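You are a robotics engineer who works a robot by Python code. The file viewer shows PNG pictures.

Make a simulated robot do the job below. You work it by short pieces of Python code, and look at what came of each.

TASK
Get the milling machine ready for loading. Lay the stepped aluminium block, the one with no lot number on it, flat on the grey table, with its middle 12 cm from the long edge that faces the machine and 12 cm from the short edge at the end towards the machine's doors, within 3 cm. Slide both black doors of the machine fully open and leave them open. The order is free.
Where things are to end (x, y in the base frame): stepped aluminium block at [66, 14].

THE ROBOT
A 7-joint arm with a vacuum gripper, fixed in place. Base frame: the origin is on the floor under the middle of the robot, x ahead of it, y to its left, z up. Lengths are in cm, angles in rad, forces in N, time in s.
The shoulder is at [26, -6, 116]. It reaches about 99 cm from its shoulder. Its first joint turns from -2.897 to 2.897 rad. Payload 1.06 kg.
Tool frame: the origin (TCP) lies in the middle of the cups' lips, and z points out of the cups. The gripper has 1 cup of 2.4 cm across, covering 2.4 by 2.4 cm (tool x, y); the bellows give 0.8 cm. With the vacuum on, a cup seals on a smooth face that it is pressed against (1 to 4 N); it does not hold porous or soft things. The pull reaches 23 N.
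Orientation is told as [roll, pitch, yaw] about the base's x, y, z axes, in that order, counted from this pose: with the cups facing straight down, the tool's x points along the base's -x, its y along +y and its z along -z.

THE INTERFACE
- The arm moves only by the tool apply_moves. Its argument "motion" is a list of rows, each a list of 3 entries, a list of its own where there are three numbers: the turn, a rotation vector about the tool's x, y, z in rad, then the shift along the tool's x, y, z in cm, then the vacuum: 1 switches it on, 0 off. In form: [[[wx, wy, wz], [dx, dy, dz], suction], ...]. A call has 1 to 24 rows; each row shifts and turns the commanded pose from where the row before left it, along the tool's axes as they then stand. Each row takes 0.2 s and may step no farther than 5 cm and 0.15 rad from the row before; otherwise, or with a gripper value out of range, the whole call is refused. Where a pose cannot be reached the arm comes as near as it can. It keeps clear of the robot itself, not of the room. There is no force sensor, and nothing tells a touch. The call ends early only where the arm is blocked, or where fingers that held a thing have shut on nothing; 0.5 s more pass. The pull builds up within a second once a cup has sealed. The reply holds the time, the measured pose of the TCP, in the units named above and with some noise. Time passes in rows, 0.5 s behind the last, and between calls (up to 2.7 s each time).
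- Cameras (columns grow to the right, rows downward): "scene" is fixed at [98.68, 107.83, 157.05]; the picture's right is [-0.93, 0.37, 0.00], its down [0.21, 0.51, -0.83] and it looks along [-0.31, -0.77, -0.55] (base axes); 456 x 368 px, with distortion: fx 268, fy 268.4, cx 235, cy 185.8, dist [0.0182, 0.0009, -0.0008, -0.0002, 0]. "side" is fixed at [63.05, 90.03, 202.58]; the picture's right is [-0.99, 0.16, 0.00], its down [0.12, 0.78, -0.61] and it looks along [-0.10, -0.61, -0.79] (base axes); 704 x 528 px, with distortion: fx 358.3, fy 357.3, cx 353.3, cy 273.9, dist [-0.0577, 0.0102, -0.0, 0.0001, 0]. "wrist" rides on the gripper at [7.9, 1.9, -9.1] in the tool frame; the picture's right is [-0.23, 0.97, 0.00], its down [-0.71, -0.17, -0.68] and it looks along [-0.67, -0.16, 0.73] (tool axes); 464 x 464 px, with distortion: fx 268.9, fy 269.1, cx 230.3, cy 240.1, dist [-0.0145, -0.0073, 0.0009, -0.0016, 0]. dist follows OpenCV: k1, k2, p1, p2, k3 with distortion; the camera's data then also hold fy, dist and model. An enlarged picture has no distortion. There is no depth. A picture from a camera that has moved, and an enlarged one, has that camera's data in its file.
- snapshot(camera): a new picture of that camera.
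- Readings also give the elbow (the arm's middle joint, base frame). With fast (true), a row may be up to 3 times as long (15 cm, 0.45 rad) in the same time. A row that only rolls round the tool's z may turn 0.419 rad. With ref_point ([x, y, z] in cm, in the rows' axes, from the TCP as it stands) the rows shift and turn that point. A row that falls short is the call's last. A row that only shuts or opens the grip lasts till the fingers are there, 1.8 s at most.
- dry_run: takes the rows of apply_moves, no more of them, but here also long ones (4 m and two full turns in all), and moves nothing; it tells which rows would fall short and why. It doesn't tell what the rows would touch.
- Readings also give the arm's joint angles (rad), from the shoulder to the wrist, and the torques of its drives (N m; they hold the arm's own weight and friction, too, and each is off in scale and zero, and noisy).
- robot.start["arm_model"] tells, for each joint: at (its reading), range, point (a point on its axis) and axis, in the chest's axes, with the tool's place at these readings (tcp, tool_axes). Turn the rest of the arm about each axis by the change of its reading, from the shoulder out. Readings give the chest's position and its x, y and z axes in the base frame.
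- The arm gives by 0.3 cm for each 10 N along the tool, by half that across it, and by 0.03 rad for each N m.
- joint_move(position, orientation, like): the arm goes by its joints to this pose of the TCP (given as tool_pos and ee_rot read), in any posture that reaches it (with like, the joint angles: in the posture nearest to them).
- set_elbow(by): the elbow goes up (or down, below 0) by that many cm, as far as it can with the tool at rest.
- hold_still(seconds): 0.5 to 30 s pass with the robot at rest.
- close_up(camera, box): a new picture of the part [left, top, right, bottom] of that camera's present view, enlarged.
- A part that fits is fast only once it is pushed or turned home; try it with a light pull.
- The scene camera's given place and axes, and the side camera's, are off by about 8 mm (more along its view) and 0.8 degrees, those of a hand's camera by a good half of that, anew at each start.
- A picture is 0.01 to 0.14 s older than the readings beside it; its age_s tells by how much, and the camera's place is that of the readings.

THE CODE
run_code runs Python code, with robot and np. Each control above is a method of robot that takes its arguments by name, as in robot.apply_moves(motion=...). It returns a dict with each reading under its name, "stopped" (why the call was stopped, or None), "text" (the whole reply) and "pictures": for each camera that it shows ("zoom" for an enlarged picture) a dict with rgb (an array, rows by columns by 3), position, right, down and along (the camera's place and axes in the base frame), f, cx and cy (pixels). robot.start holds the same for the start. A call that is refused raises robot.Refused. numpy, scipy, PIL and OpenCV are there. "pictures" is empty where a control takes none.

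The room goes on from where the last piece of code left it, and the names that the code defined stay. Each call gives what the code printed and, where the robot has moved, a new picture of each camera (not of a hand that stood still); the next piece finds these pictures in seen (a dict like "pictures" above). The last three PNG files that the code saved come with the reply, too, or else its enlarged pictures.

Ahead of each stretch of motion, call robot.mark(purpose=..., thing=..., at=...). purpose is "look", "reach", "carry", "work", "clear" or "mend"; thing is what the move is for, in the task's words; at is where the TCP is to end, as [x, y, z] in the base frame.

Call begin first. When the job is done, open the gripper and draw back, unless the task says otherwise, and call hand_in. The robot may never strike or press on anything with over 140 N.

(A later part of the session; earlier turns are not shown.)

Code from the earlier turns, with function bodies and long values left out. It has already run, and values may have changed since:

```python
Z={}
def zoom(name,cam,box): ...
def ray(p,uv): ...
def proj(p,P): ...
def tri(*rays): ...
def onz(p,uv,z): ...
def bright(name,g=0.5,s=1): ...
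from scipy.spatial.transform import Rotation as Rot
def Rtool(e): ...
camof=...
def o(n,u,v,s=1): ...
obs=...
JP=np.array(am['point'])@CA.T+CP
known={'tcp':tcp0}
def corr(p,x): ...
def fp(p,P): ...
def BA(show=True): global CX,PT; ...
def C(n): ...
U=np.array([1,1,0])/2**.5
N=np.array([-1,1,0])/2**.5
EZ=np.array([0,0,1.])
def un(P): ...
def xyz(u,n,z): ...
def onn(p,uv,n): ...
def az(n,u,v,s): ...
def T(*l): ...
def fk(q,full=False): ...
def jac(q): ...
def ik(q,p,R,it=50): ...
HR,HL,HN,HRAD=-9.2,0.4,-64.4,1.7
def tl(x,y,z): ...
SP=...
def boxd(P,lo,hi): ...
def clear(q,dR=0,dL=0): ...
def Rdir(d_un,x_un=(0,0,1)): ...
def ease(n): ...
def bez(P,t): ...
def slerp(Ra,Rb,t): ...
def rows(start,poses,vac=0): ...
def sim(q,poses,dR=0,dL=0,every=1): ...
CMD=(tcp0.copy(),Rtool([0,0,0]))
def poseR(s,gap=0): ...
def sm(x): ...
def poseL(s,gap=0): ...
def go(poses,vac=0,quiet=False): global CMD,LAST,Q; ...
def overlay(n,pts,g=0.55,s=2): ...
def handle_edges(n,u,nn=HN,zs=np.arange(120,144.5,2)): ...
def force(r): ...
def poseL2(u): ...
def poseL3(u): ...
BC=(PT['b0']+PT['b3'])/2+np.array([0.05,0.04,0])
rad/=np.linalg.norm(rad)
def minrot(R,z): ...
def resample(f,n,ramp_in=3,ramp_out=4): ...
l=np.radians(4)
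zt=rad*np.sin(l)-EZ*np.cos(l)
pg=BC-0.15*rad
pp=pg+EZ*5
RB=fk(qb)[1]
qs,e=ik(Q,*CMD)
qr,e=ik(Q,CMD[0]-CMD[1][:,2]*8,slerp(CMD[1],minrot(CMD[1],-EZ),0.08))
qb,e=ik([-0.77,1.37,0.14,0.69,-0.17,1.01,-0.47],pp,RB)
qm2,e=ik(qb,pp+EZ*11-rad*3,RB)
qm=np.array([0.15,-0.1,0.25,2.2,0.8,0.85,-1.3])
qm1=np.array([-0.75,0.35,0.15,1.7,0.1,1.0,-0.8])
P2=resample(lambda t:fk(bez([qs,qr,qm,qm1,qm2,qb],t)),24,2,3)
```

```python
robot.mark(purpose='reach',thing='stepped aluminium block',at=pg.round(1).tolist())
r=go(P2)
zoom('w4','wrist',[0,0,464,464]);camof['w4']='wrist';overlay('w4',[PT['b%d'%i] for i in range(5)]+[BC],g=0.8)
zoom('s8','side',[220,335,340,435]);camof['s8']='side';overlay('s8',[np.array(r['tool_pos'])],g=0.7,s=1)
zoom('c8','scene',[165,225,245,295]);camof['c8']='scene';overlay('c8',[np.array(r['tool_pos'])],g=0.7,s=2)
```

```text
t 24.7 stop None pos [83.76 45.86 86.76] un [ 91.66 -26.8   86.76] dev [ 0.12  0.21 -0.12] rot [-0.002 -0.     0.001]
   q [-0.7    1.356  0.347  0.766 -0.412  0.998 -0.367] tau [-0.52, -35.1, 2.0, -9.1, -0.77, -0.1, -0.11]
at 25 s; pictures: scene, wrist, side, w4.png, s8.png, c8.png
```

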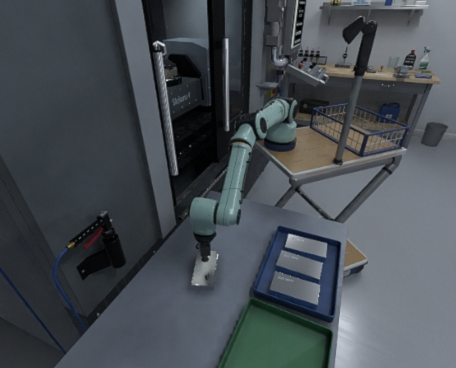

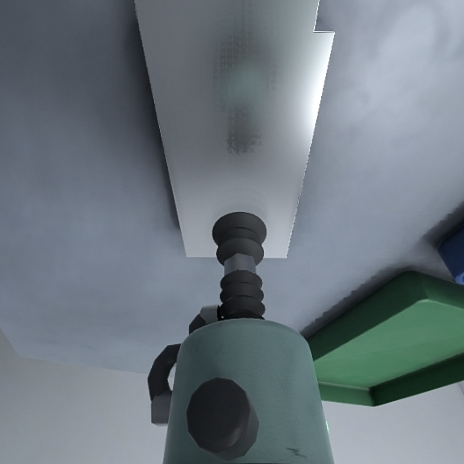

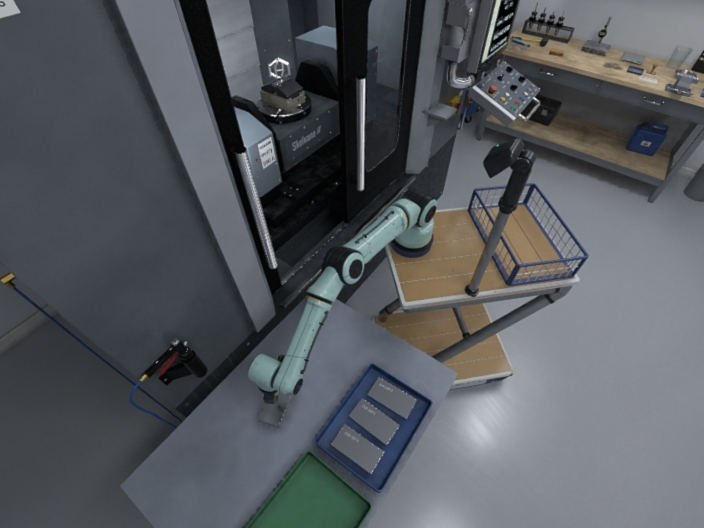

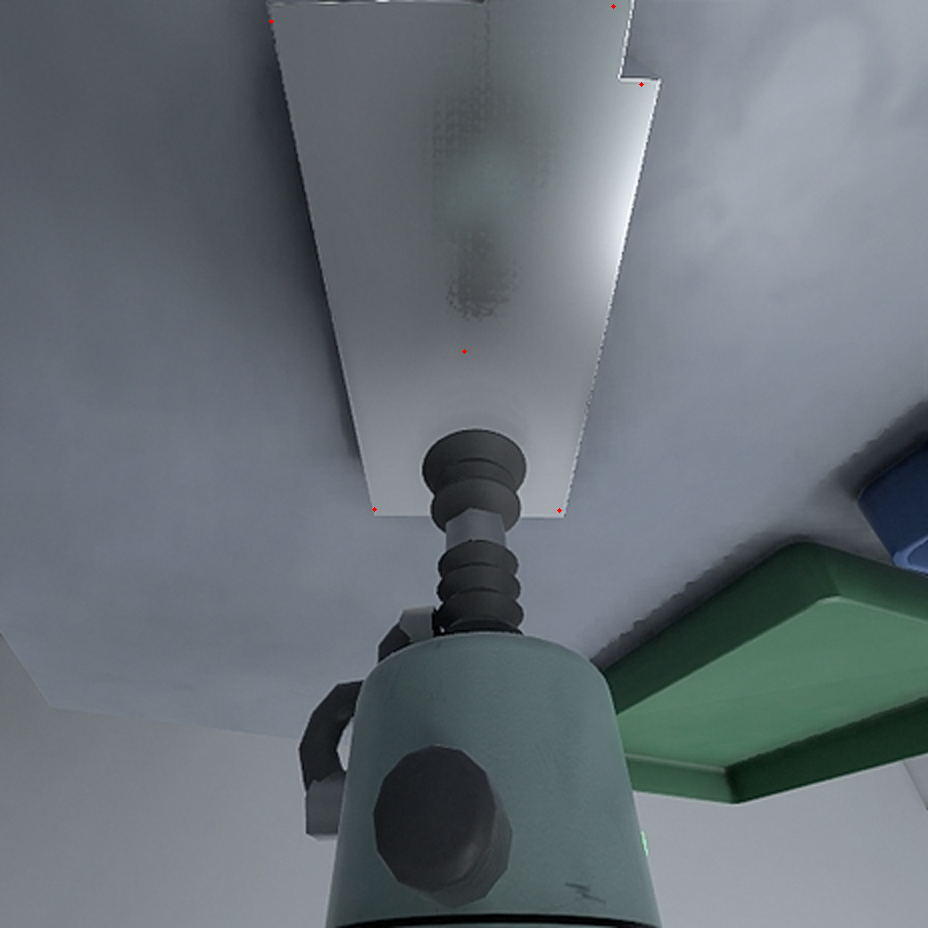

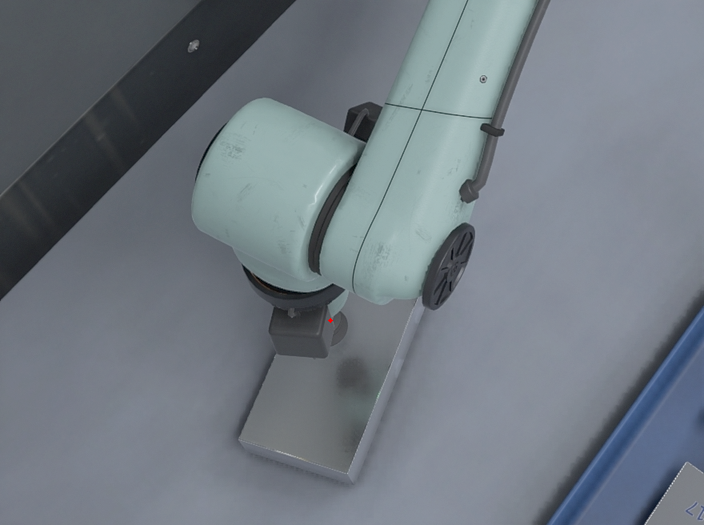

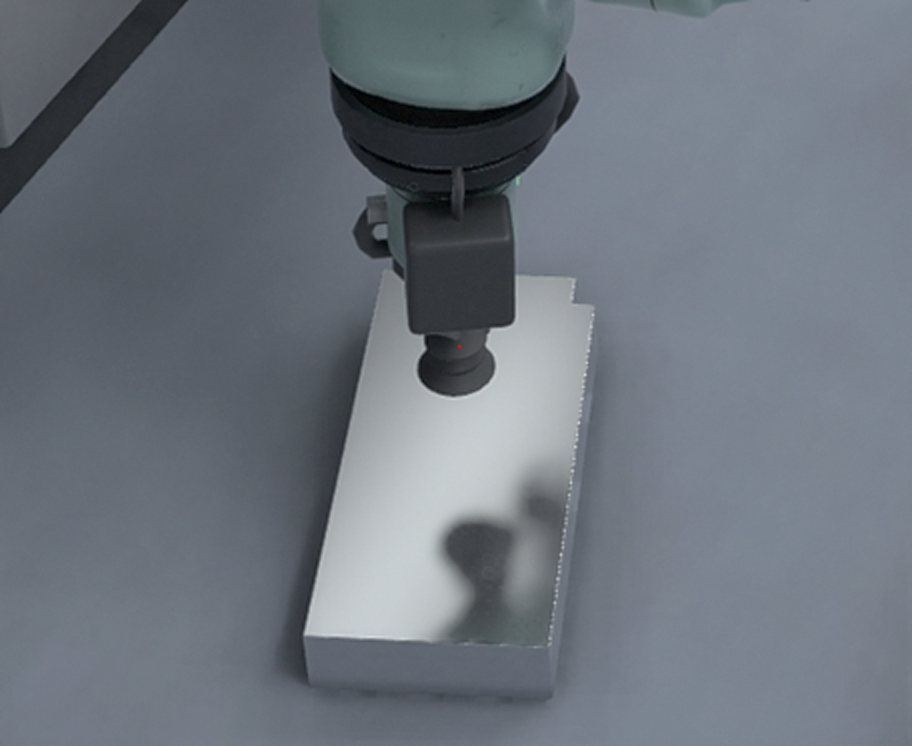

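```python
known['tcp2']=(np.array(LAST['tool_pos'])+CMD[0])/2
obs['tcp2']=[o('c8',456,373,2),o('s8',329,329)]
obs['b0'].append(o('w4',268,3,2));obs['b2'].append(o('w4',660,79,2));obs['b3'].append(o('w4',565,517,2));obs['b4'].append(o('w4',374,516,2))
print(Z['w4']['position']-Rtool(LAST['ee_rot'])@np.array([7.85,1.9,-9.1]),fk(Q)[0],CMD[0])
BA()
BC=(PT['b0']+PT['b3'])/2+np.array([0.05,0.04,0]);print(BC,np.linalg.norm(PT['b0']-PT['b4']),np.linalg.norm(PT['b3']-PT['b4']))
print('target',PT['A']+12*U+12*N)
```

```text
[83.664 45.944 86.831] [83.605 45.809 87.127] [83.824 45.627 86.883]
A [66.339 -2.749 80.075] [ 0.2 -0.3 -0.5 -0.5 -0.   0. ]
B [19.359 44.322 80.078] [-1.1 -1.2  1.3  0.6]
screw [ 35.827 -22.859  97.025] [-0.   0.2  0.5  0. ]
seam [ 69.426 -29.935  64.51 ] [-0.   0.2  1.5  0.7 -1.1 -0.5]
tcp [ 38.188 -44.272 138.672] [-0.1 -0.2 -0.5  0.4  0.1 -0. ]
j2 [ 31.736  -3.207 116.219] [-1.  -0.2  1.7  0.5]
j4 [ 32.016  -5.776 157.488] [-0.2 -0.2  0.2  0.1]
j6 [ 47.931 -39.019 158.603] [ 0.1 -0.1 -0.2  0.1]
led [ 38.257 -41.87  146.375] [ 0.1  0.1 -0.1 -0.1]
hLtop [ 45.796 -45.354 144.253] [ 0.2  0.1 -0.3 -0.1]
fr1 [86.357 -1.438 64.651] [ 0.5  0.3 -0.3 -0.2 -0.   0.1]
fr2 [94.605  6.677 64.974] [-0.9 -0.5  0.7  0.3]
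dseam [ 45.927 -52.333  66.851] [-0.4 -0.3  0.4  0.2]
box1 [ -6.249 -88.702 135.371] [-0.1 -0.1  0.1  0.1]
box2 [ -6.421 -89.195 140.991] [ 0.1  0.1 -0.1 -0.1]
brk [ 50.219 -48.807 142.411] [ 0.5  0.3 -0.5 -0.2]
armscrew [ 28.673  -3.86  147.903] [ 0.2  0.1 -0.2 -0.1]
bbot [83.397 53.56  80.09 ] [ 0.5  0.  -0.4  0.1]
t1 [48.116 42.216 82.808] [ 0.3 -0.2 -0.3  0.4]
t2 [37.084 52.054 82.812] [ 0.8  0.3 -0.7  0. ]
t3 [67.327 61.741 82.796] [-0.3  1.   0.  -1. ]
t4 [56.404 71.903 82.81 ] [-0.1 -0.3  0.1  0.2]
b0 [83.853 37.031 82.698] [ 0.4  0.3  0.3 -0.7 -0.1  0.1]
b1 [77.819 39.78  82.694] [-0.2  0.2  0.1 -0.3]
b2 [77.587 41.28  82.71 ] [-0.2  0.7  0.3  0.1 -0.1 -0.1]
b3 [83.353 53.651 82.695] [ 0.  -0.1 -0.   0.   0.   0.1]
b4 [90.2   50.503 82.706] [ 0.  -0.3 -0.   0.4  0.  -0.1]
tcp2 [83.74  45.806 86.766] [-0.2 -0.6 -0.5 -0.1]
{'side': array([-0.326, -0.457, -0.053,  0.01 , -0.01 ,  0.003]), 'scene': array([ 0.169, -0.995,  0.397,  0.004,  0.009,  0.   ]), 'wrist': array([-0.522, -0.021, -0.209, -0.003,  0.005, -0.003])} 17.849293363385467
[83.653 45.381 82.697] 14.892388272186256 7.5357301839586075
target [66.339 14.221 80.075]
at 25 s; pictures: none, as the robot has not moved
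```

```python
pg=np.array([83.78,45.14,82.05]);p0=CMD[0]
robot.mark(purpose='reach',thing='stepped aluminium block',at=pg.round(1).tolist())
PP=[(np.r_[(p0+(pg-p0)*min(1,t*1.4))[:2],p0[2]+(pg[2]-p0[2])*t],RB) for t in (0.18,0.46,0.72,0.89,1,1,1,1)]
r=go(PP,vac=[0,0,0,1,1,1,1,1])
zoom('c8','scene',[165,225,245,295]);overlay('c8',[np.array(r['tool_pos'])],g=0.7,s=2)
```

```text
t 26.5 stop None pos [83.82 45.37 82.42] un [ 91.35 -27.19  82.42] dev [0.19 0.13 0.37] rot [-0.     0.005 -0.   ]
   q [-0.702  1.438  0.349  0.714 -0.426  0.972 -0.374] tau [0.59, -9.02, 0.78, 2.99, 0.58, 0.78, -0.1]
at 27 s; pictures: scene, wrist, side, c8.png
```

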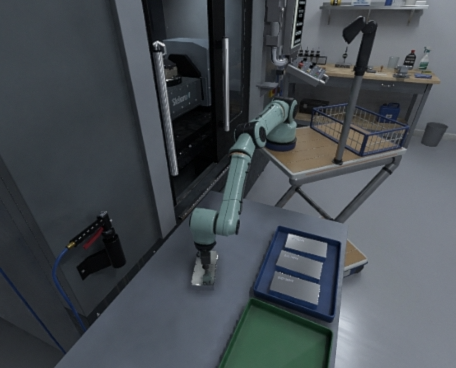

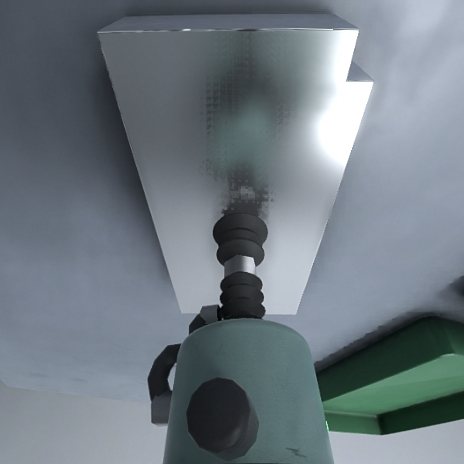

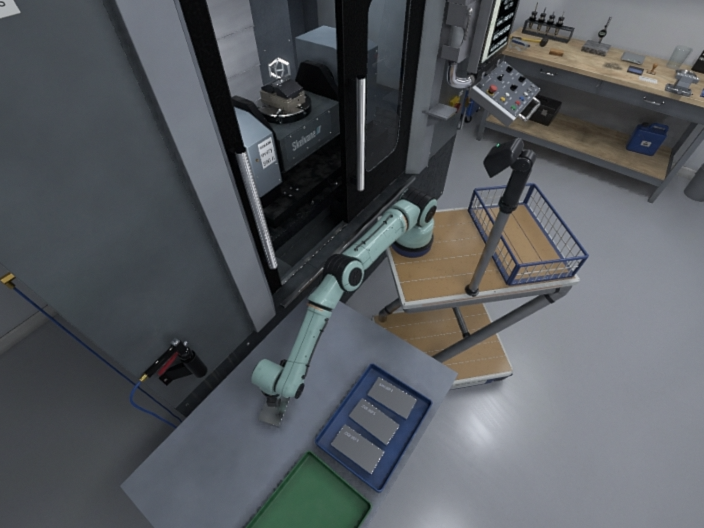

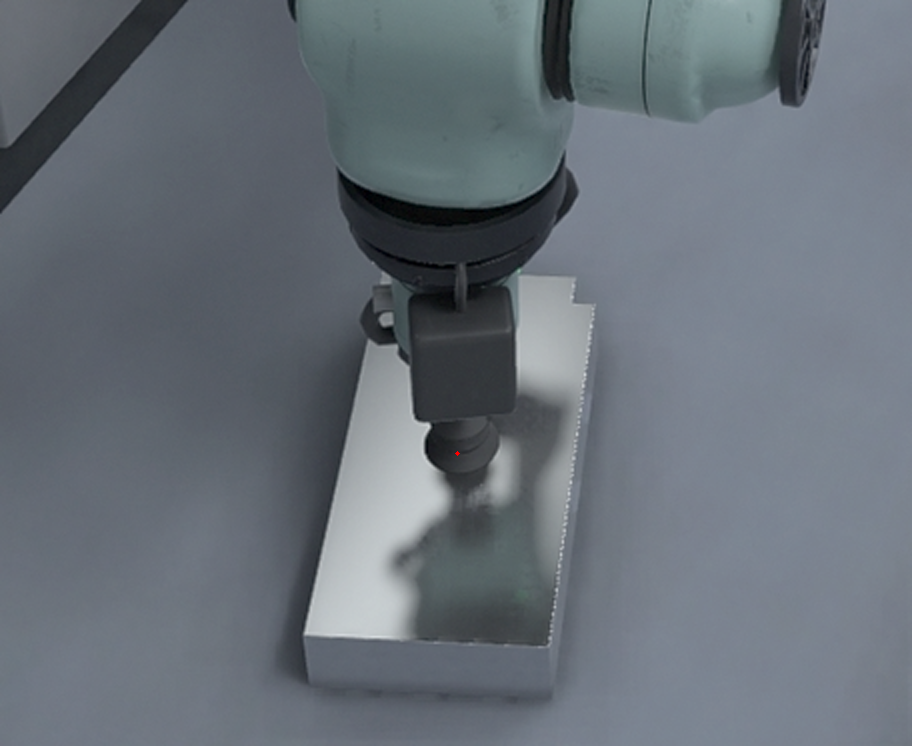

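```python
W=corr(seen['wrist'],CX['wrist'])
cs=[onz(W,uv,82.68) for uv in [(97,32),(359,29.5),(374,82),(298,314),(180,313.5)]];print(np.array(cs),(cs[0]+cs[3])/2,onz(W,(239.5,232),82.68))
TG=np.array([66.25,14.1,82.7])+np.r_[(pg-BC)[:2],0]
robot.mark(purpose='carry',thing='stepped aluminium block',at=TG.round(1).tolist())
dr=TG-pg;dr[2]=0;dr/=np.linalg.norm(dr)
if np.linalg.norm((cs[0]+cs[3])/2-onz(W,(239.5,232),82.68))<0.6:
    r=go([(pg+EZ*h+dr*d,RB) for h,d in [(0.4,0),(0.9,0),(1.6,0.1),(2.4,0.5),(3.0,1.0)]],vac=1)
    zoom('c8','scene',[165,225,245,295]);overlay('c8',[np.array(r['tool_pos'])],g=0.7,s=2)
```

```text
[[83.89  36.908 82.68 ]
 [77.823 39.771 82.68 ]
 [77.609 41.215 82.68 ]
 [83.279 53.522 82.68 ]
 [90.309 50.363 82.68 ]] [83.585 45.215 82.68 ] [83.604 45.104 82.68 ]
t 28.5 stop None pos [83.39 44.35 85.21] un [ 90.33 -27.61  85.21] dev [ 0.13 -0.01  0.16] rot [0.001 0.004 0.002]
   q [-0.686  1.339  0.323  0.857 -0.4    0.927 -0.361] tau [-1.06, -22.02, 2.06, -2.76, 0.03, 0.13, -0.07]
at 29 s; pictures: scene, wrist, side, c8.png
```

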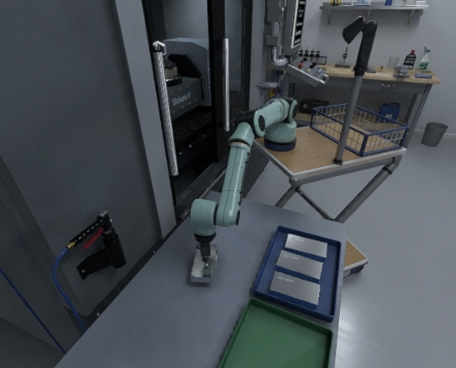

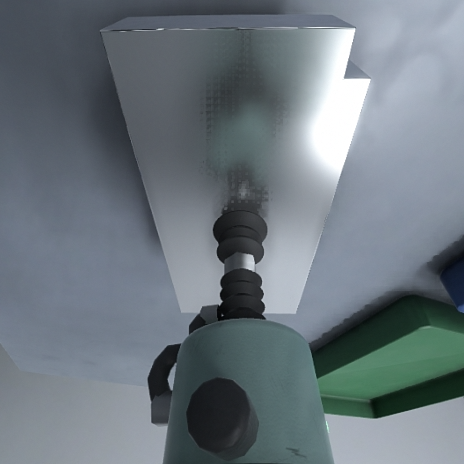

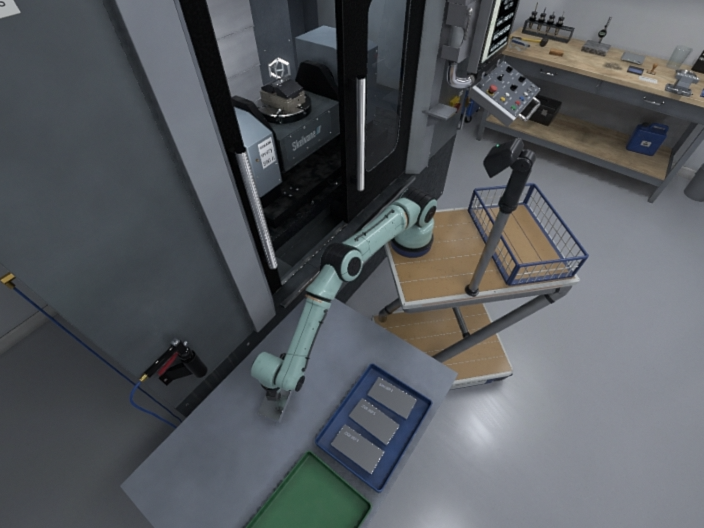

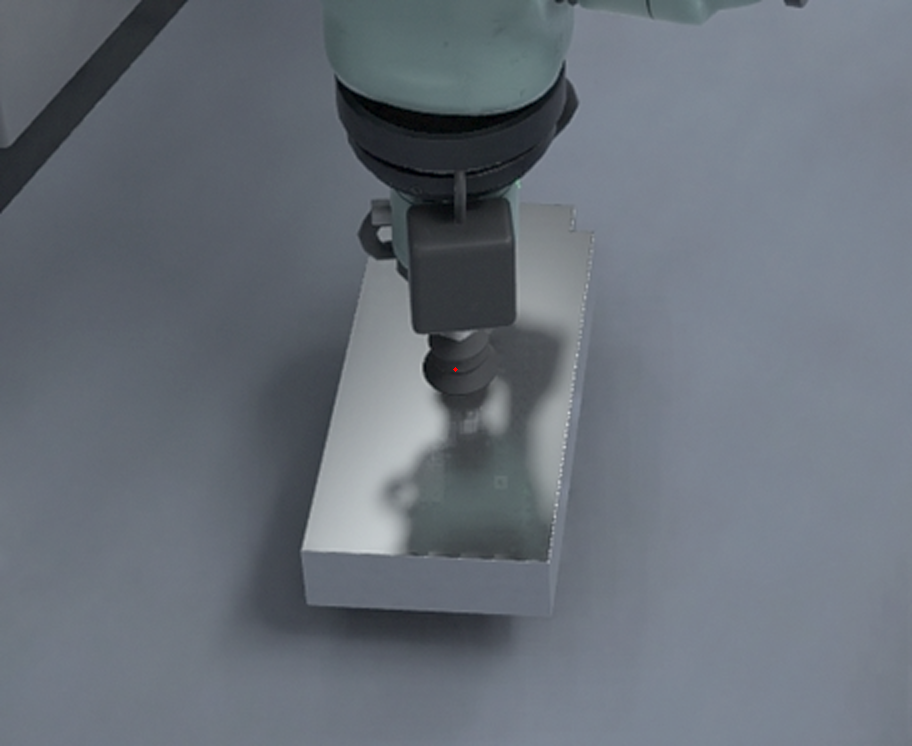

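```python
TG[2]=82.25;p0=CMD[0];pa=TG+EZ*1.0
PP=resample(lambda t:(bez([p0,p0+dr*5+EZ*3.5,pa+EZ*6-dr*3,pa+EZ*4,pa],t),RB),17,4,5)+[(TG+EZ*0.55,RB),(TG+EZ*0.22,RB),(TG,RB)]
_=sim(Q,PP,dL=52,every=4)
d=robot.dry_run(motion=rows(CMD,PP,1))['text'];print(d)
if d.startswith('every'):
    r=go(PP,vac=1)
    zoom('c9','scene',[175,165,265,240]);camof['c9']='scene';overlay('c9',[np.array(r['tool_pos'])],g=0.7,s=2)
```

```text
length 7.5 peak 0.6
0 [ 89.7 -27.7  85.4] [-0.68  1.32  0.31  0.9  -0.39  0.9  -0.36] 0.0 [(10.1, 'body', 'table'), (10.9, 'box', 'table'), (13.1, 'fit', 'table'), (13.3, 'cam', 'table'), (27.0, 'elbow', 'mast')]
4 [ 81.9 -30.   87.3] [-0.64  1.09  0.23  1.36 -0.34  0.66 -0.34] 0.0 [(12.1, 'body', 'table'), (12.8, 'box', 'table'), (15.1, 'fit', 'table'), (15.3, 'cam', 'table'), (26.3, 'elbow', 'mast')]
8 [ 70.5 -33.2  88. ] [-0.6   0.9   0.15  1.81 -0.31  0.39 -0.38] 0.0 [(12.8, 'body', 'table'), (13.5, 'box', 'table'), (15.8, 'fit', 'table'), (16.0, 'cam', 'table'), (24.2, 'elbow', 'mast')]
12 [ 59.6 -36.3  86.8] [-0.57  0.81  0.07  2.13 -0.3   0.13 -0.44] 0.0 [(11.6, 'body', 'table'), (12.3, 'box', 'table'), (14.5, 'fit', 'table'), (14.7, 'cam', 'table'), (23.5, 'elbow', 'mast')]
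16 [ 56.7 -37.1  83.2] [-0.58  0.89  0.02  2.18 -0.3   0.01 -0.45] 0.0 [(8.0, 'body', 'table'), (8.8, 'box', 'table'), (11.0, 'fit', 'table'), (11.2, 'cam', 'table'), (24.7, 'elbow', 'mast')]
19 [ 56.7 -37.1  82.2] [-0.59  0.91  0.01  2.17 -0.3  -0.01 -0.45] 0.0 [(7.0, 'body', 'table'), (7.8, 'box', 'table'), (10.0, 'fit', 'table'), (10.2, 'cam', 'table'), (25.1, 'elbow', 'mast')]
every row is in reach
t 32.7 stop None pos [66.31 13.86 82.59] un [ 56.69 -37.09  82.59] dev [-0.05  0.05  0.34] rot [0.    0.005 0.001]
   q [-0.592  0.897  0.01   2.178 -0.3    0.002 -0.45 ] tau [-0.47, -11.41, 1.11, 1.35, -0.06, 0.39, -0.12]
at 33 s; pictures: scene, wrist, side, c9.png
```

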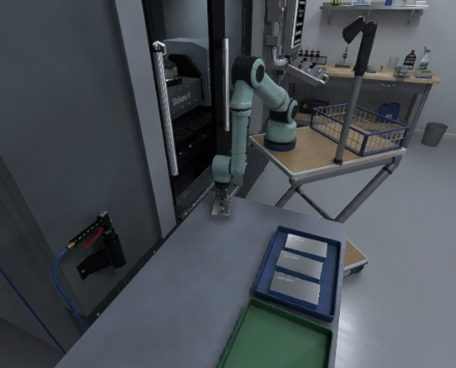

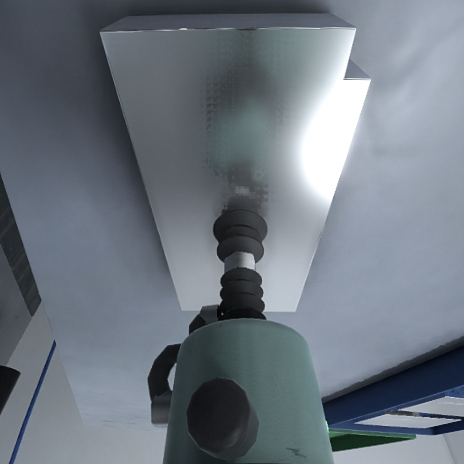

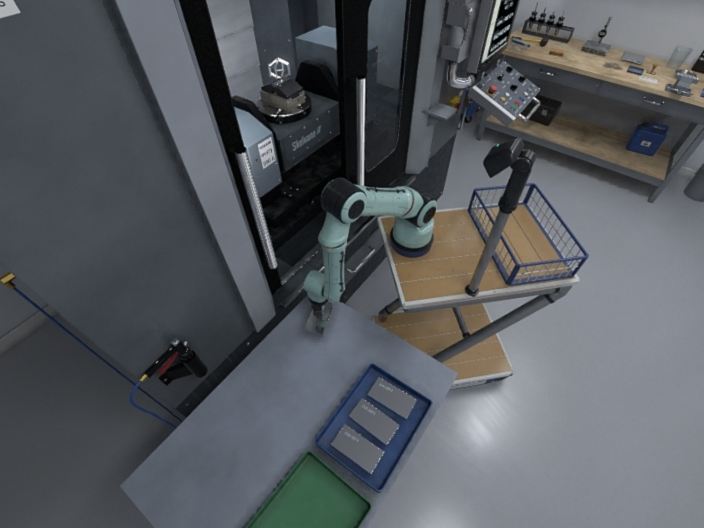

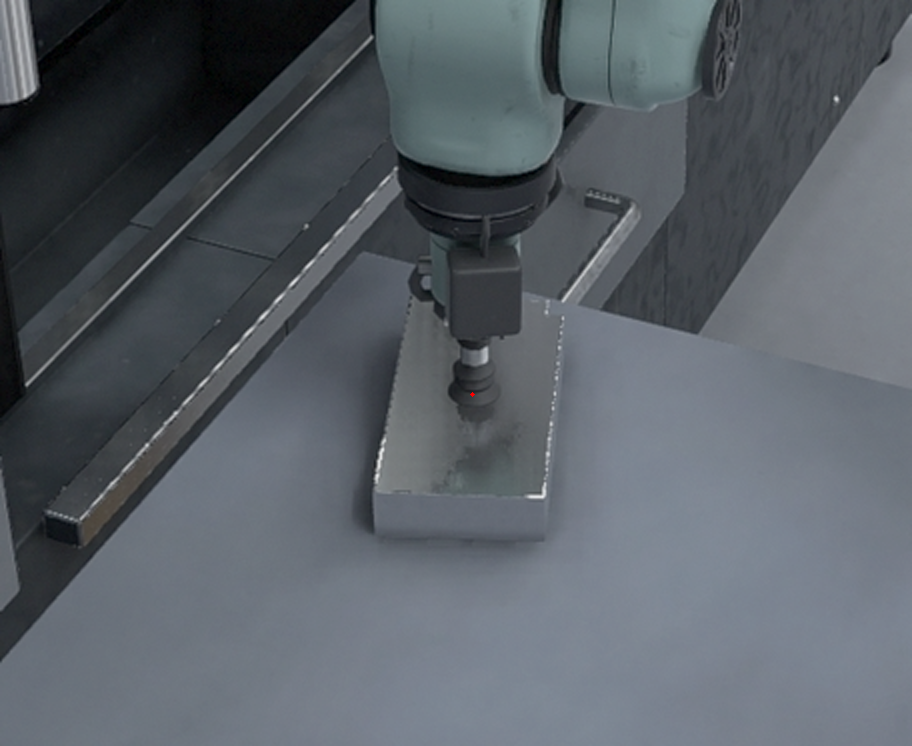

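```python
def clear(q,dR=0,dL=52):
    Ts=fk(q,True)[4];out=[]
    for l,c,r_,nm in SP:
        Pb=Ts[l][0]@c+Ts[l][1];P=un(Pb)
        ob={'hR':boxd(P,[HR-dR,HN,89],[HR-dR,HN,143.5])-HRAD,'hL':boxd(P,[HL+dL,HN,89],[HL+dL,HN,143.5])-HRAD,
            'doorR':boxd(P,[-200,-75,60],[-4.5-dR,-69.4,220]),'doorL':boxd(P,[-4.5+dL,-75,60],[200,-69.4,220]),'inside':P[1]+78,
            'pilL':boxd(P,[56.5,-80,60],[200,-62,220]),'pilR':boxd(P,[-200,-80,60],[-65,-62,220]),'pend':boxd(P,[-130,-62,120],[-66,-15,220]),'shelf':boxd(P,[-100,-63,100],[-61,-45,109]),
            'mast':boxd(Pb,[7,15,96],[21,27,158]),'table':boxd(P,[45,-49,0],[140,18,80]),'cart':boxd(Pb,[-40,-24,0],[37,24,97])}
        for k,v in ob.items():
            if nm=='cup' and k in('table',): continue
            out.append((round(float(v-r_),1),nm,k))
    out.sort();seen_=set();res=[]
    for d,a,b in out:
        if (a,b) not in seen_: seen_.add((a,b));res.append((d,a,b))
    return res[:4]
ZR=122;th=np.radians(22);RR=Rdir((-np.cos(th),-np.sin(th),0),(0,0,-1));NR=-64.35
def poseR(u): return xyz(u,NR,ZR),RR
pe,_=poseR(-5.5)
qe,e=ik([0.9,0.2,0,2.25,1.1,-1.3,-0.8],pe,RR);print(qe,e)
qe2,e=ik(qe,pe+U*10+N*2.5-EZ*1,RR);print(qe2,e)
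pl=CMD[0]+EZ*1.0
qs,e=ik(Q,pl,RB);qu,e=ik(qs,pl+EZ*14,RB);print(qs,qu)
P3=resample(lambda t:fk(bez([qs,qu,qe2,qe],t)),30,2,4)
q1=sim(Q,P3,dL=52,every=2)
ss=np.arange(0,53,6.5);q2=sim(q1,[poseR(HR+1.9-s) for s in ss],dR=ss,dL=52)
print(robot.dry_run(motion=rows(CMD,P3[1::2]+[poseR(-30),poseR(-64)]))['text'])
zoom('s3','side',[380,40,500,190]);bright('s3',0.6,1.5)
zoom('c3','scene',[235,20,325,140]);bright('c3',0.6,2)
```

```text
[ 0.832  0.314  0.08   2.254  1.258 -1.401 -0.552] 1.3000110043827434e-06
[ 0.668  0.327  0.193  2.287  1.467 -1.581 -0.536] 8.606714671481092e-07
[-0.585  0.886  0.015  2.18  -0.303  0.007 -0.452] [-0.436  0.542  0.192  2.237 -0.293  0.314 -0.475]
length 24.1 peak 0.89
0 [ 57.  -37.3  84.7] [-0.56  0.85  0.03  2.19 -0.3   0.03 -0.45] 0.0 [(8.9, 'body', 'table'), (9.7, 'box', 'table'), (11.9, 'fit', 'table'), (12.0, 'cam', 'table')]
2 [ 58.  -40.1  89.6] [-0.45  0.73  0.08  2.22 -0.25 -0.   -0.41] 0.0 [(13.6, 'body', 'table'), (14.7, 'box', 'table'), (15.5, 'cam', 'table'), (16.5, 'wrist', 'pilL')]
4 [ 58.2 -44.5  93.1] [-0.36  0.66  0.09  2.24 -0.17 -0.11 -0.35] 0.0 [(13.9, 'wrist', 'hL'), (13.9, 'wrist', 'pilL'), (14.2, 'flange', 'pilL'), (14.7, 'fit', 'pilL')]
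6 [ 57.6 -49.4  96.1] [-0.3   0.61  0.05  2.26 -0.08 -0.24 -0.29] 0.0 [(11.0, 'fit', 'pilL'), (11.0, 'flange', 'pilL'), (11.1, 'box', 'pilL'), (11.1, 'flange', 'hL')]
8 [ 55.7 -54.8  99.1] [-0.27  0.57 -0.01  2.27  0.02 -0.36 -0.25] 0.0 [(6.6, 'box', 'pilL'), (6.6, 'cup', 'pilL'), (7.2, 'box', 'hL'), (7.5, 'cup', 'hL')]
10 [ 52.5 -60.1 102.1] [-0.26  0.54 -0.09  2.28  0.15 -0.47 -0.22] 0.0 [(2.0, 'cup', 'hL'), (2.8, 'box', 'hL'), (4.0, 'cup', 'pilL'), (4.2, 'body', 'hL')]
12 [ 48.  -65.  104.9] [-0.25  0.52 -0.18  2.28  0.3  -0.57 -0.2 ] 0.0 [(2.0, 'cup', 'hL'), (2.7, 'box', 'hL'), (4.0, 'cup', 'doorL'), (4.2, 'body', 'hL')]
14 [ 42.3 -69.1 107.7] [-0.24  0.51 -0.28  2.28  0.45 -0.65 -0.2 ] 0.0 [(4.5, 'cup', 'doorL'), (5.6, 'box', 'doorL'), (6.8, 'body', 'doorL'), (7.1, 'box', 'hL')]
16 [ 35.6 -72.1 110.4] [-0.23  0.5  -0.38  2.27  0.62 -0.72 -0.22] 0.0 [(5.8, 'cup', 'inside'), (8.8, 'box', 'inside'), (9.5, 'body', 'inside'), (10.0, 'box', 'doorL')]
18 [ 28.2 -73.7 112.8] [-0.21  0.49 -0.47  2.27  0.79 -0.79 -0.25] 0.0 [(4.2, 'cup', 'inside'), (7.7, 'box', 'inside'), (8.1, 'body', 'inside'), (11.1, 'fit', 'inside')]
20 [ 20.5 -73.8 115.2] [-0.19  0.48 -0.57  2.26  0.95 -0.85 -0.29] 0.0 [(4.1, 'cup', 'inside'), (7.5, 'box', 'inside'), (7.9, 'body', 'inside'), (11.1, 'flange', 'inside')]
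22 [ 13.  -72.4 117.3] [-0.15  0.48 -0.66  2.26  1.11 -0.92 -0.34] 0.0 [(5.4, 'cup', 'inside'), (8.4, 'box', 'inside'), (8.7, 'body', 'inside'), (11.3, 'flange', 'inside')]
24 [  5.8 -69.6 119.3] [-0.11  0.47 -0.74  2.26  1.25 -0.99 -0.39] 0.0 [(8.0, 'cup', 'inside'), (10.0, 'cup', 'doorR'), (10.2, 'box', 'inside'), (10.5, 'body', 'inside')]
26 [ -0.6 -66.2 121. ] [-0.05  0.47 -0.82  2.26  1.36 -1.05 -0.43] 0.0 [(5.0, 'cup', 'doorR'), (6.8, 'cup', 'hR'), (9.2, 'body', 'doorR'), (9.7, 'box', 'doorR')]
28 [ -4.6 -64.4 121.9] [ 0.01  0.47 -0.87  2.25  1.37 -1.06 -0.44] 0.0 [(2.8, 'cup', 'hR'), (4.3, 'cup', 'doorR'), (6.9, 'body', 'hR'), (7.2, 'body', 'doorR')]
29 [ -5.5 -64.3 122. ] [ 0.02  0.48 -0.88  2.25  1.36 -1.05 -0.44] 0.0 [(1.9, 'cup', 'hR'), (4.3, 'cup', 'doorR'), (6.0, 'body', 'hR'), (6.6, 'box', 'hR')]
0 [ -7.3 -64.3 122. ] [ 0.06  0.49 -0.88  2.25  1.31 -1.02 -0.41] 0.0 [(0.2, 'cup', 'hR'), (4.3, 'body', 'hR'), (4.3, 'cup', 'doorR'), (4.9, 'box', 'hR')]
1 [-13.8 -64.3 122. ] [ 0.21  0.54 -0.91  2.23  1.14 -0.94 -0.28] 0.0 [(0.2, 'cup', 'hR'), (4.3, 'body', 'hR'), (4.3, 'cup', 'doorR'), (4.9, 'box', 'hR')]
2 [-20.3 -64.3 122. ] [ 0.38  0.6  -0.9   2.18  0.98 -0.87 -0.15] 0.0 [(0.2, 'cup', 'hR'), (4.3, 'body', 'hR'), (4.3, 'cup', 'doorR'), (4.9, 'box', 'hR')]
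3 [-26.8 -64.3 122. ] [ 0.55  0.65 -0.88  2.1   0.82 -0.83 -0.04] 0.0 [(0.2, 'cup', 'hR'), (4.3, 'body', 'hR'), (4.3, 'cup', 'doorR'), (4.9, 'box', 'hR')]
4 [-33.3 -64.3 122. ] [ 0.72  0.71 -0.85  2.    0.69 -0.79  0.06] 0.0 [(0.2, 'cup', 'hR'), (4.3, 'body', 'hR'), (4.3, 'cup', 'doorR'), (4.9, 'box', 'hR')]
5 [-39.8 -64.3 122. ] [ 0.88  0.77 -0.81  1.88  0.58 -0.75  0.13] 0.0 [(0.2, 'cup', 'hR'), (4.3, 'body', 'hR'), (4.3, 'cup', 'doorR'), (4.9, 'box', 'hR')]
6 [-46.3 -64.3 122. ] [ 1.03  0.84 -0.77  1.73  0.49 -0.7   0.19] 0.0 [(0.2, 'cup', 'hR'), (4.3, 'body', 'hR'), (4.3, 'cup', 'doorR'), (4.9, 'box', 'hR')]
7 [-52.8 -64.3 122. ] [ 1.17  0.92 -0.74  1.55  0.43 -0.63  0.23] 0.0 [(0.2, 'cup', 'hR'), (4.3, 'body', 'hR'), (4.3, 'cup', 'doorR'), (4.9, 'box', 'hR')]
8 [-59.3 -64.3 122. ] [ 1.31  1.01 -0.71  1.33  0.38 -0.53  0.27] 0.0 [(0.2, 'cup', 'hR'), (4.3, 'body', 'hR'), (4.3, 'cup', 'doorR'), (4.9, 'box', 'hR')]
every row is in reach
at 33 s; pictures: scene, wrist, side, s3.png, c3.png
```

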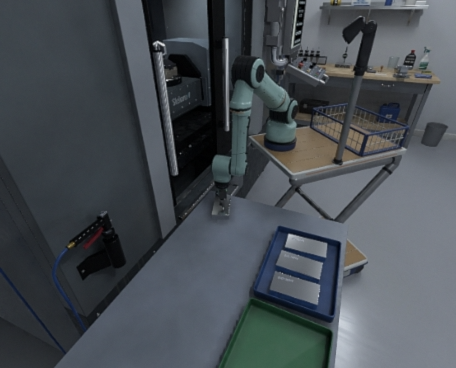

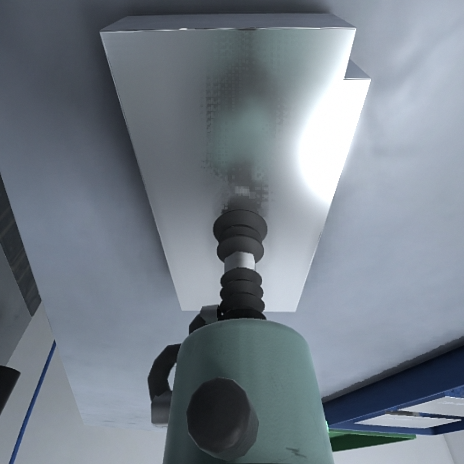

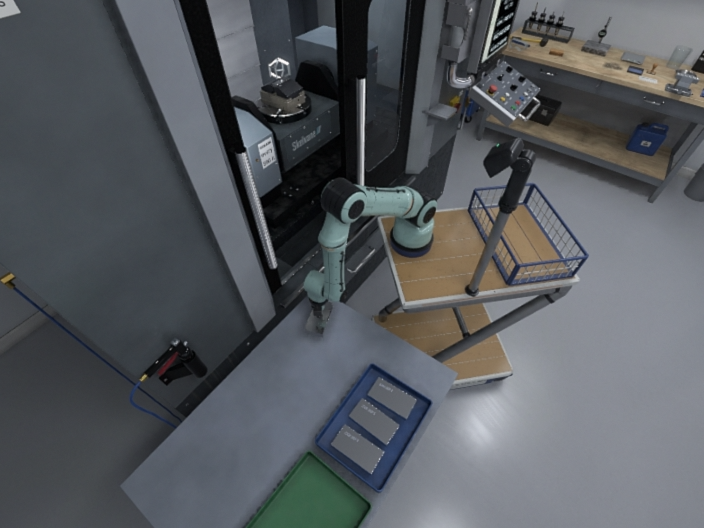

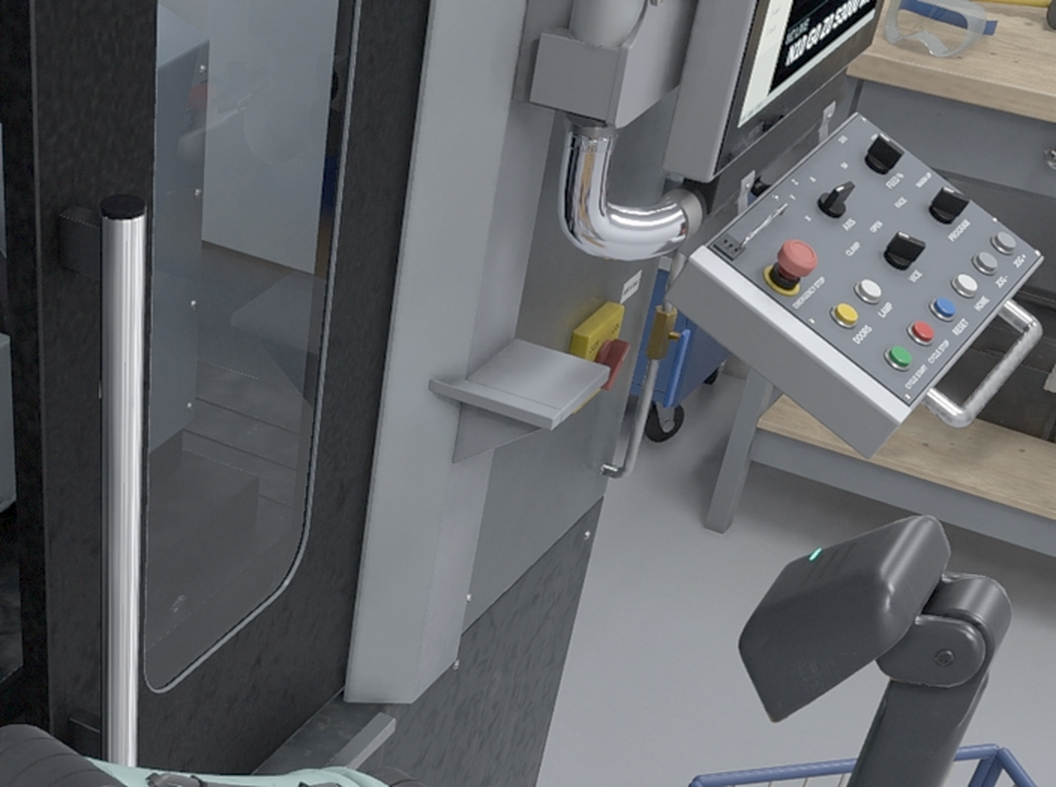

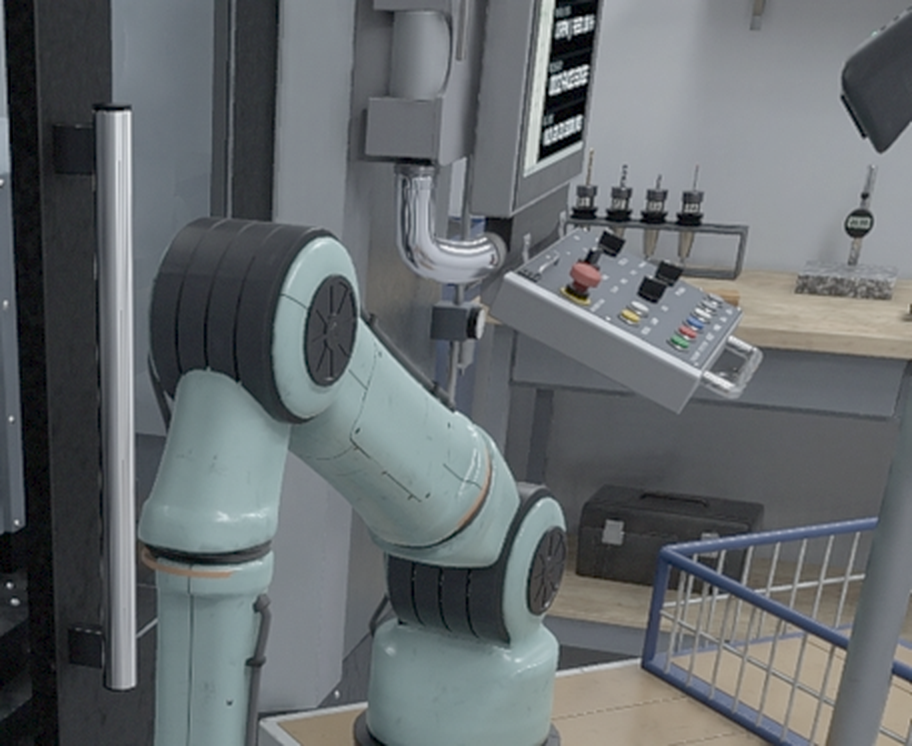

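```python
ZR=124
pe,_=poseR(-5.8)
qe,e=ik([0.5,0.3,-0.4,2.25,1.2,-1.2,-0.5],pe,RR)
qe2,e=ik(qe,pe+U*11+N*2.5-EZ*1.5,RR)
qu,e=ik(qs,pl+EZ*10,RB)
qm=np.array([0.45,0.4,0.0,2.36,0.35,0.1,-0.5])
P3=resample(lambda t:fk(bez([qs,qu,qm,qe2,qe],t)),24,1,3)
q1=sim(Q,P3,dL=52,every=1)
ss=np.arange(0,53,13.);q2=sim(q1,[poseR(HR+0.3-s) for s in ss],dR=ss,dL=52)
print([un(fk(q,True)[2][3]) for q in (q1,q2)])
print(robot.dry_run(motion=rows(CMD,P3[1::2]+[poseR(-30),poseR(-64)]))['text'])
```

```text
length 24.0 peak 1.09
0 [ 56.6 -38.1  85.7] [-0.54  0.82  0.04  2.2  -0.3   0.05 -0.44] 0.0 [(9.9, 'body', 'table'), (10.7, 'box', 'table'), (12.9, 'fit', 'table'), (13.0, 'cam', 'table')]
1 [ 55.1 -41.9  89. ] [-0.44  0.74  0.05  2.23 -0.26  0.07 -0.42] 0.0 [(13.2, 'body', 'table'), (14.0, 'box', 'table'), (15.2, 'wrist', 'pilL'), (15.6, 'wrist', 'hL')]
2 [ 53.5 -45.6  91.1] [-0.35  0.68  0.05  2.25 -0.22  0.05 -0.39] 0.0 [(12.5, 'wrist', 'hL'), (12.8, 'wrist', 'pilL'), (13.4, 'flange', 'hL'), (13.4, 'flange', 'pilL')]
3 [ 51.7 -49.   92.9] [-0.27  0.64  0.05  2.27 -0.18  0.02 -0.36] 0.0 [(10.4, 'wrist', 'hL'), (10.7, 'flange', 'hL'), (11.2, 'fit', 'hL'), (11.5, 'flange', 'pilL')]
4 [ 49.9 -52.2  94.4] [-0.21  0.6   0.03  2.29 -0.14 -0.03 -0.33] 0.0 [(8.7, 'box', 'hL'), (8.9, 'flange', 'hL'), (9.2, 'fit', 'hL'), (9.3, 'box', 'pilL')]
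5 [ 47.9 -55.2  95.9] [-0.16  0.57 -0.    2.3  -0.09 -0.08 -0.3 ] 0.0 [(6.4, 'box', 'hL'), (7.6, 'cup', 'hL'), (8.0, 'flange', 'hL'), (8.2, 'body', 'hL')]
6 [ 45.8 -58.2  97.4] [-0.13  0.55 -0.04  2.31 -0.04 -0.14 -0.26] 0.0 [(5.5, 'box', 'hL'), (6.6, 'cup', 'hL'), (7.7, 'body', 'hL'), (8.1, 'flange', 'hL')]
7 [ 43.5 -61.   98.9] [-0.11  0.53 -0.1   2.33  0.02 -0.2  -0.23] 0.0 [(6.2, 'box', 'hL'), (7.1, 'cup', 'hL'), (8.0, 'box', 'doorL'), (8.4, 'body', 'hL')]
8 [ 41.  -63.6 100.4] [-0.11  0.51 -0.16  2.33  0.09 -0.27 -0.21] 0.0 [(7.8, 'box', 'hL'), (7.9, 'box', 'doorL'), (8.1, 'cup', 'doorL'), (9.0, 'cup', 'hL')]
9 [ 38.2 -66.1 102. ] [-0.11  0.5  -0.23  2.34  0.16 -0.33 -0.19] 0.0 [(8.7, 'box', 'doorL'), (9.2, 'cup', 'doorL'), (10.2, 'box', 'hL'), (10.7, 'body', 'doorL')]
10 [ 35.2 -68.2 103.6] [-0.13  0.49 -0.3   2.34  0.25 -0.38 -0.18] 0.0 [(9.3, 'cup', 'inside'), (10.1, 'box', 'inside'), (10.6, 'box', 'doorL'), (11.5, 'cup', 'doorL')]
11 [ 32.  -70.1 105.3] [-0.14  0.49 -0.38  2.34  0.35 -0.44 -0.17] 0.0 [(7.6, 'cup', 'inside'), (8.8, 'box', 'inside'), (10.3, 'body', 'inside'), (11.9, 'fit', 'inside')]
12 [ 28.6 -71.5 107. ] [-0.16  0.48 -0.46  2.33  0.45 -0.49 -0.18] 0.0 [(6.2, 'cup', 'inside'), (8.0, 'box', 'inside'), (9.3, 'body', 'inside'), (11.3, 'fit', 'inside')]
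13 [ 25.  -72.6 108.8] [-0.18  0.49 -0.54  2.32  0.56 -0.53 -0.19] 0.0 [(5.2, 'cup', 'inside'), (7.5, 'box', 'inside'), (8.6, 'body', 'inside'), (11.1, 'fit', 'inside')]
14 [ 21.3 -73.1 110.6] [-0.2   0.49 -0.63  2.32  0.67 -0.57 -0.21] 0.0 [(4.7, 'cup', 'inside'), (7.2, 'box', 'inside'), (8.2, 'body', 'inside'), (11.0, 'flange', 'inside')]
15 [ 17.6 -73.2 112.5] [-0.23  0.5  -0.71  2.31  0.79 -0.61 -0.23] 0.0 [(4.6, 'cup', 'inside'), (7.2, 'box', 'inside'), (8.1, 'body', 'inside'), (11.0, 'flange', 'inside')]
16 [ 13.9 -72.8 114.3] [-0.24  0.51 -0.79  2.3   0.91 -0.65 -0.26] 0.0 [(5.0, 'cup', 'inside'), (7.6, 'box', 'inside'), (8.4, 'body', 'inside'), (11.2, 'flange', 'inside')]
17 [ 10.4 -72.  116.1] [-0.26  0.52 -0.87  2.29  1.03 -0.69 -0.3 ] 0.0 [(5.8, 'cup', 'inside'), (8.3, 'box', 'inside'), (9.0, 'body', 'inside'), (11.5, 'flange', 'inside')]
18 [  7.  -70.7 117.9] [-0.27  0.53 -0.94  2.28  1.15 -0.74 -0.35] 0.0 [(7.0, 'cup', 'inside'), (9.3, 'box', 'inside'), (9.8, 'body', 'inside'), (11.1, 'cup', 'doorR')]
19 [  3.7 -68.9 119.6] [-0.27  0.54 -1.01  2.27  1.27 -0.79 -0.4 ] 0.0 [(8.0, 'cup', 'doorR'), (8.6, 'cup', 'inside'), (10.6, 'box', 'inside'), (11.0, 'body', 'inside')]
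20 [  0.6 -66.9 121.4] [-0.26  0.54 -1.07  2.26  1.36 -0.85 -0.45] 0.0 [(5.6, 'cup', 'doorR'), (8.1, 'cup', 'hR'), (9.8, 'body', 'doorR'), (10.2, 'box', 'doorR')]
21 [ -2.1 -65.3 122.8] [-0.23  0.55 -1.12  2.25  1.42 -0.89 -0.47] 0.0 [(4.6, 'cup', 'doorR'), (5.3, 'cup', 'hR'), (8.5, 'body', 'doorR'), (8.8, 'box', 'doorR')]
22 [ -4.5 -64.4 123.7] [-0.2   0.55 -1.14  2.24  1.42 -0.9  -0.47] 0.0 [(3.0, 'cup', 'hR'), (4.4, 'cup', 'doorR'), (7.0, 'body', 'hR'), (7.3, 'body', 'doorR')]
23 [ -5.8 -64.3 124. ] [-0.17  0.56 -1.15  2.24  1.4  -0.89 -0.46] 0.0 [(1.6, 'cup', 'hR'), (4.3, 'cup', 'doorR'), (5.7, 'body', 'hR'), (6.3, 'box', 'hR')]
0 [ -8.9 -64.4 124. ] [-0.08  0.58 -1.15  2.23  1.31 -0.84 -0.39] 0.0 [(-1.4, 'cup', 'hR'), (2.8, 'body', 'hR'), (3.4, 'box', 'hR'), (4.3, 'cup', 'doorR')]
1 [-21.9 -64.3 124. ] [ 0.31  0.66 -1.06  2.15  0.93 -0.76 -0.08] 0.0 [(-1.4, 'cup', 'hR'), (2.8, 'body', 'hR'), (3.4, 'box', 'hR'), (4.3, 'cup', 'doorR')]
2 [-34.9 -64.3 124. ] [ 0.7   0.74 -0.94  1.97  0.64 -0.72  0.12] 0.0 [(-1.4, 'cup', 'hR'), (2.8, 'body', 'hR'), (3.4, 'box', 'hR'), (4.3, 'cup', 'doorR')]
3 [-47.9 -64.3 124. ] [ 1.03  0.86 -0.83  1.68  0.45 -0.64  0.24] 0.0 [(-1.4, 'cup', 'hR'), (2.8, 'body', 'hR'), (3.4, 'box', 'hR'), (4.3, 'cup', 'doorR')]
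4 [-60.9 -64.3 124. ] [ 1.32  1.03 -0.76  1.26  0.35 -0.47  0.33] 0.0 [(-1.4, 'cup', 'hR'), (2.8, 'body', 'hR'), (3.4, 'box', 'hR'), (4.0, 'cup', 'pilR')]
[array([ 30.878, -38.972, 150.343]), array([ -7.181, -52.881, 134.967])]
every row is in reach
at 33 s; pictures: scene, wrist, side
```

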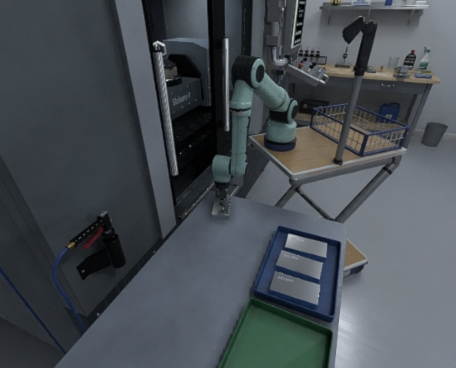

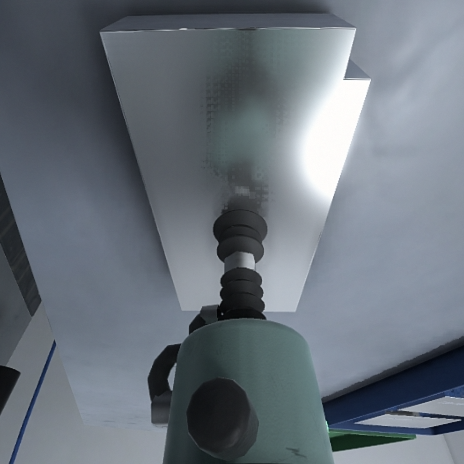

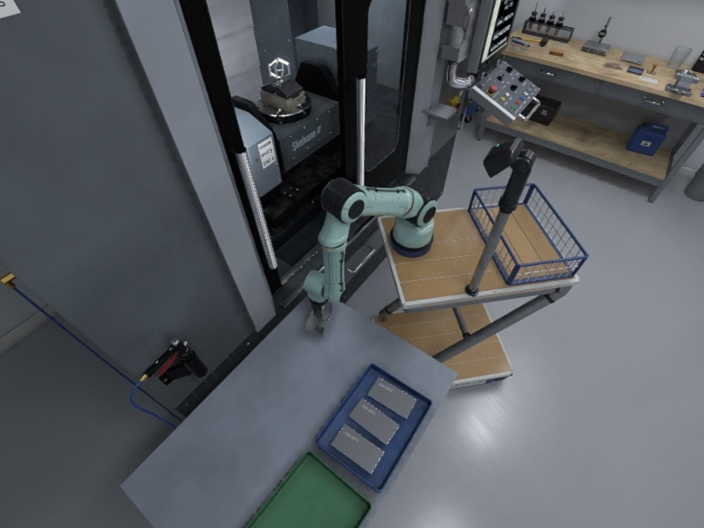

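```python
print('Skelvane face',T(o('all_side',503,355,1.5),o('all_scene',343,315,2)))
robot.mark(purpose='clear',thing='stepped aluminium block',at=(TG+EZ*4).round(1).tolist())
pd=TG-EZ*0.15
r=go([(pd,RB)]*5+[(TG+EZ*h,RB) for h in (0.5,1.5,2.9,4.0)],vac=[1,0,0,0,0,0,0,0,0])
zoom('c9','scene',[175,165,265,240]);overlay('c9',[np.array(r['tool_pos'])],g=0.7,s=2)
zoom('s6','side',[220,60,380,240]);bright('s6',0.6,1)
zoom('c6','scene',[135,10,255,190]);bright('c6',0.6,2);camof['c6']='scene'
```

```text
Skelvane face (array([ 68.4, -67.7, 107.5]), array([  0.5, -96.3, 107.5]), [0.16, 0.16])
t 35.3 stop None pos [66.18 13.96 86.22] un [ 56.67 -36.93  86.22] dev [-0.07  0.21 -0.03] rot [ 0.003 -0.004  0.001]
   q [-0.564  0.801  0.042  2.215 -0.304  0.058 -0.454] tau [-0.13, -22.16, 0.68, -3.03, -0.29, 0.12, -0.13]
at 35 s; pictures: scene, wrist, side, c9.png, s6.png, c6.png
```

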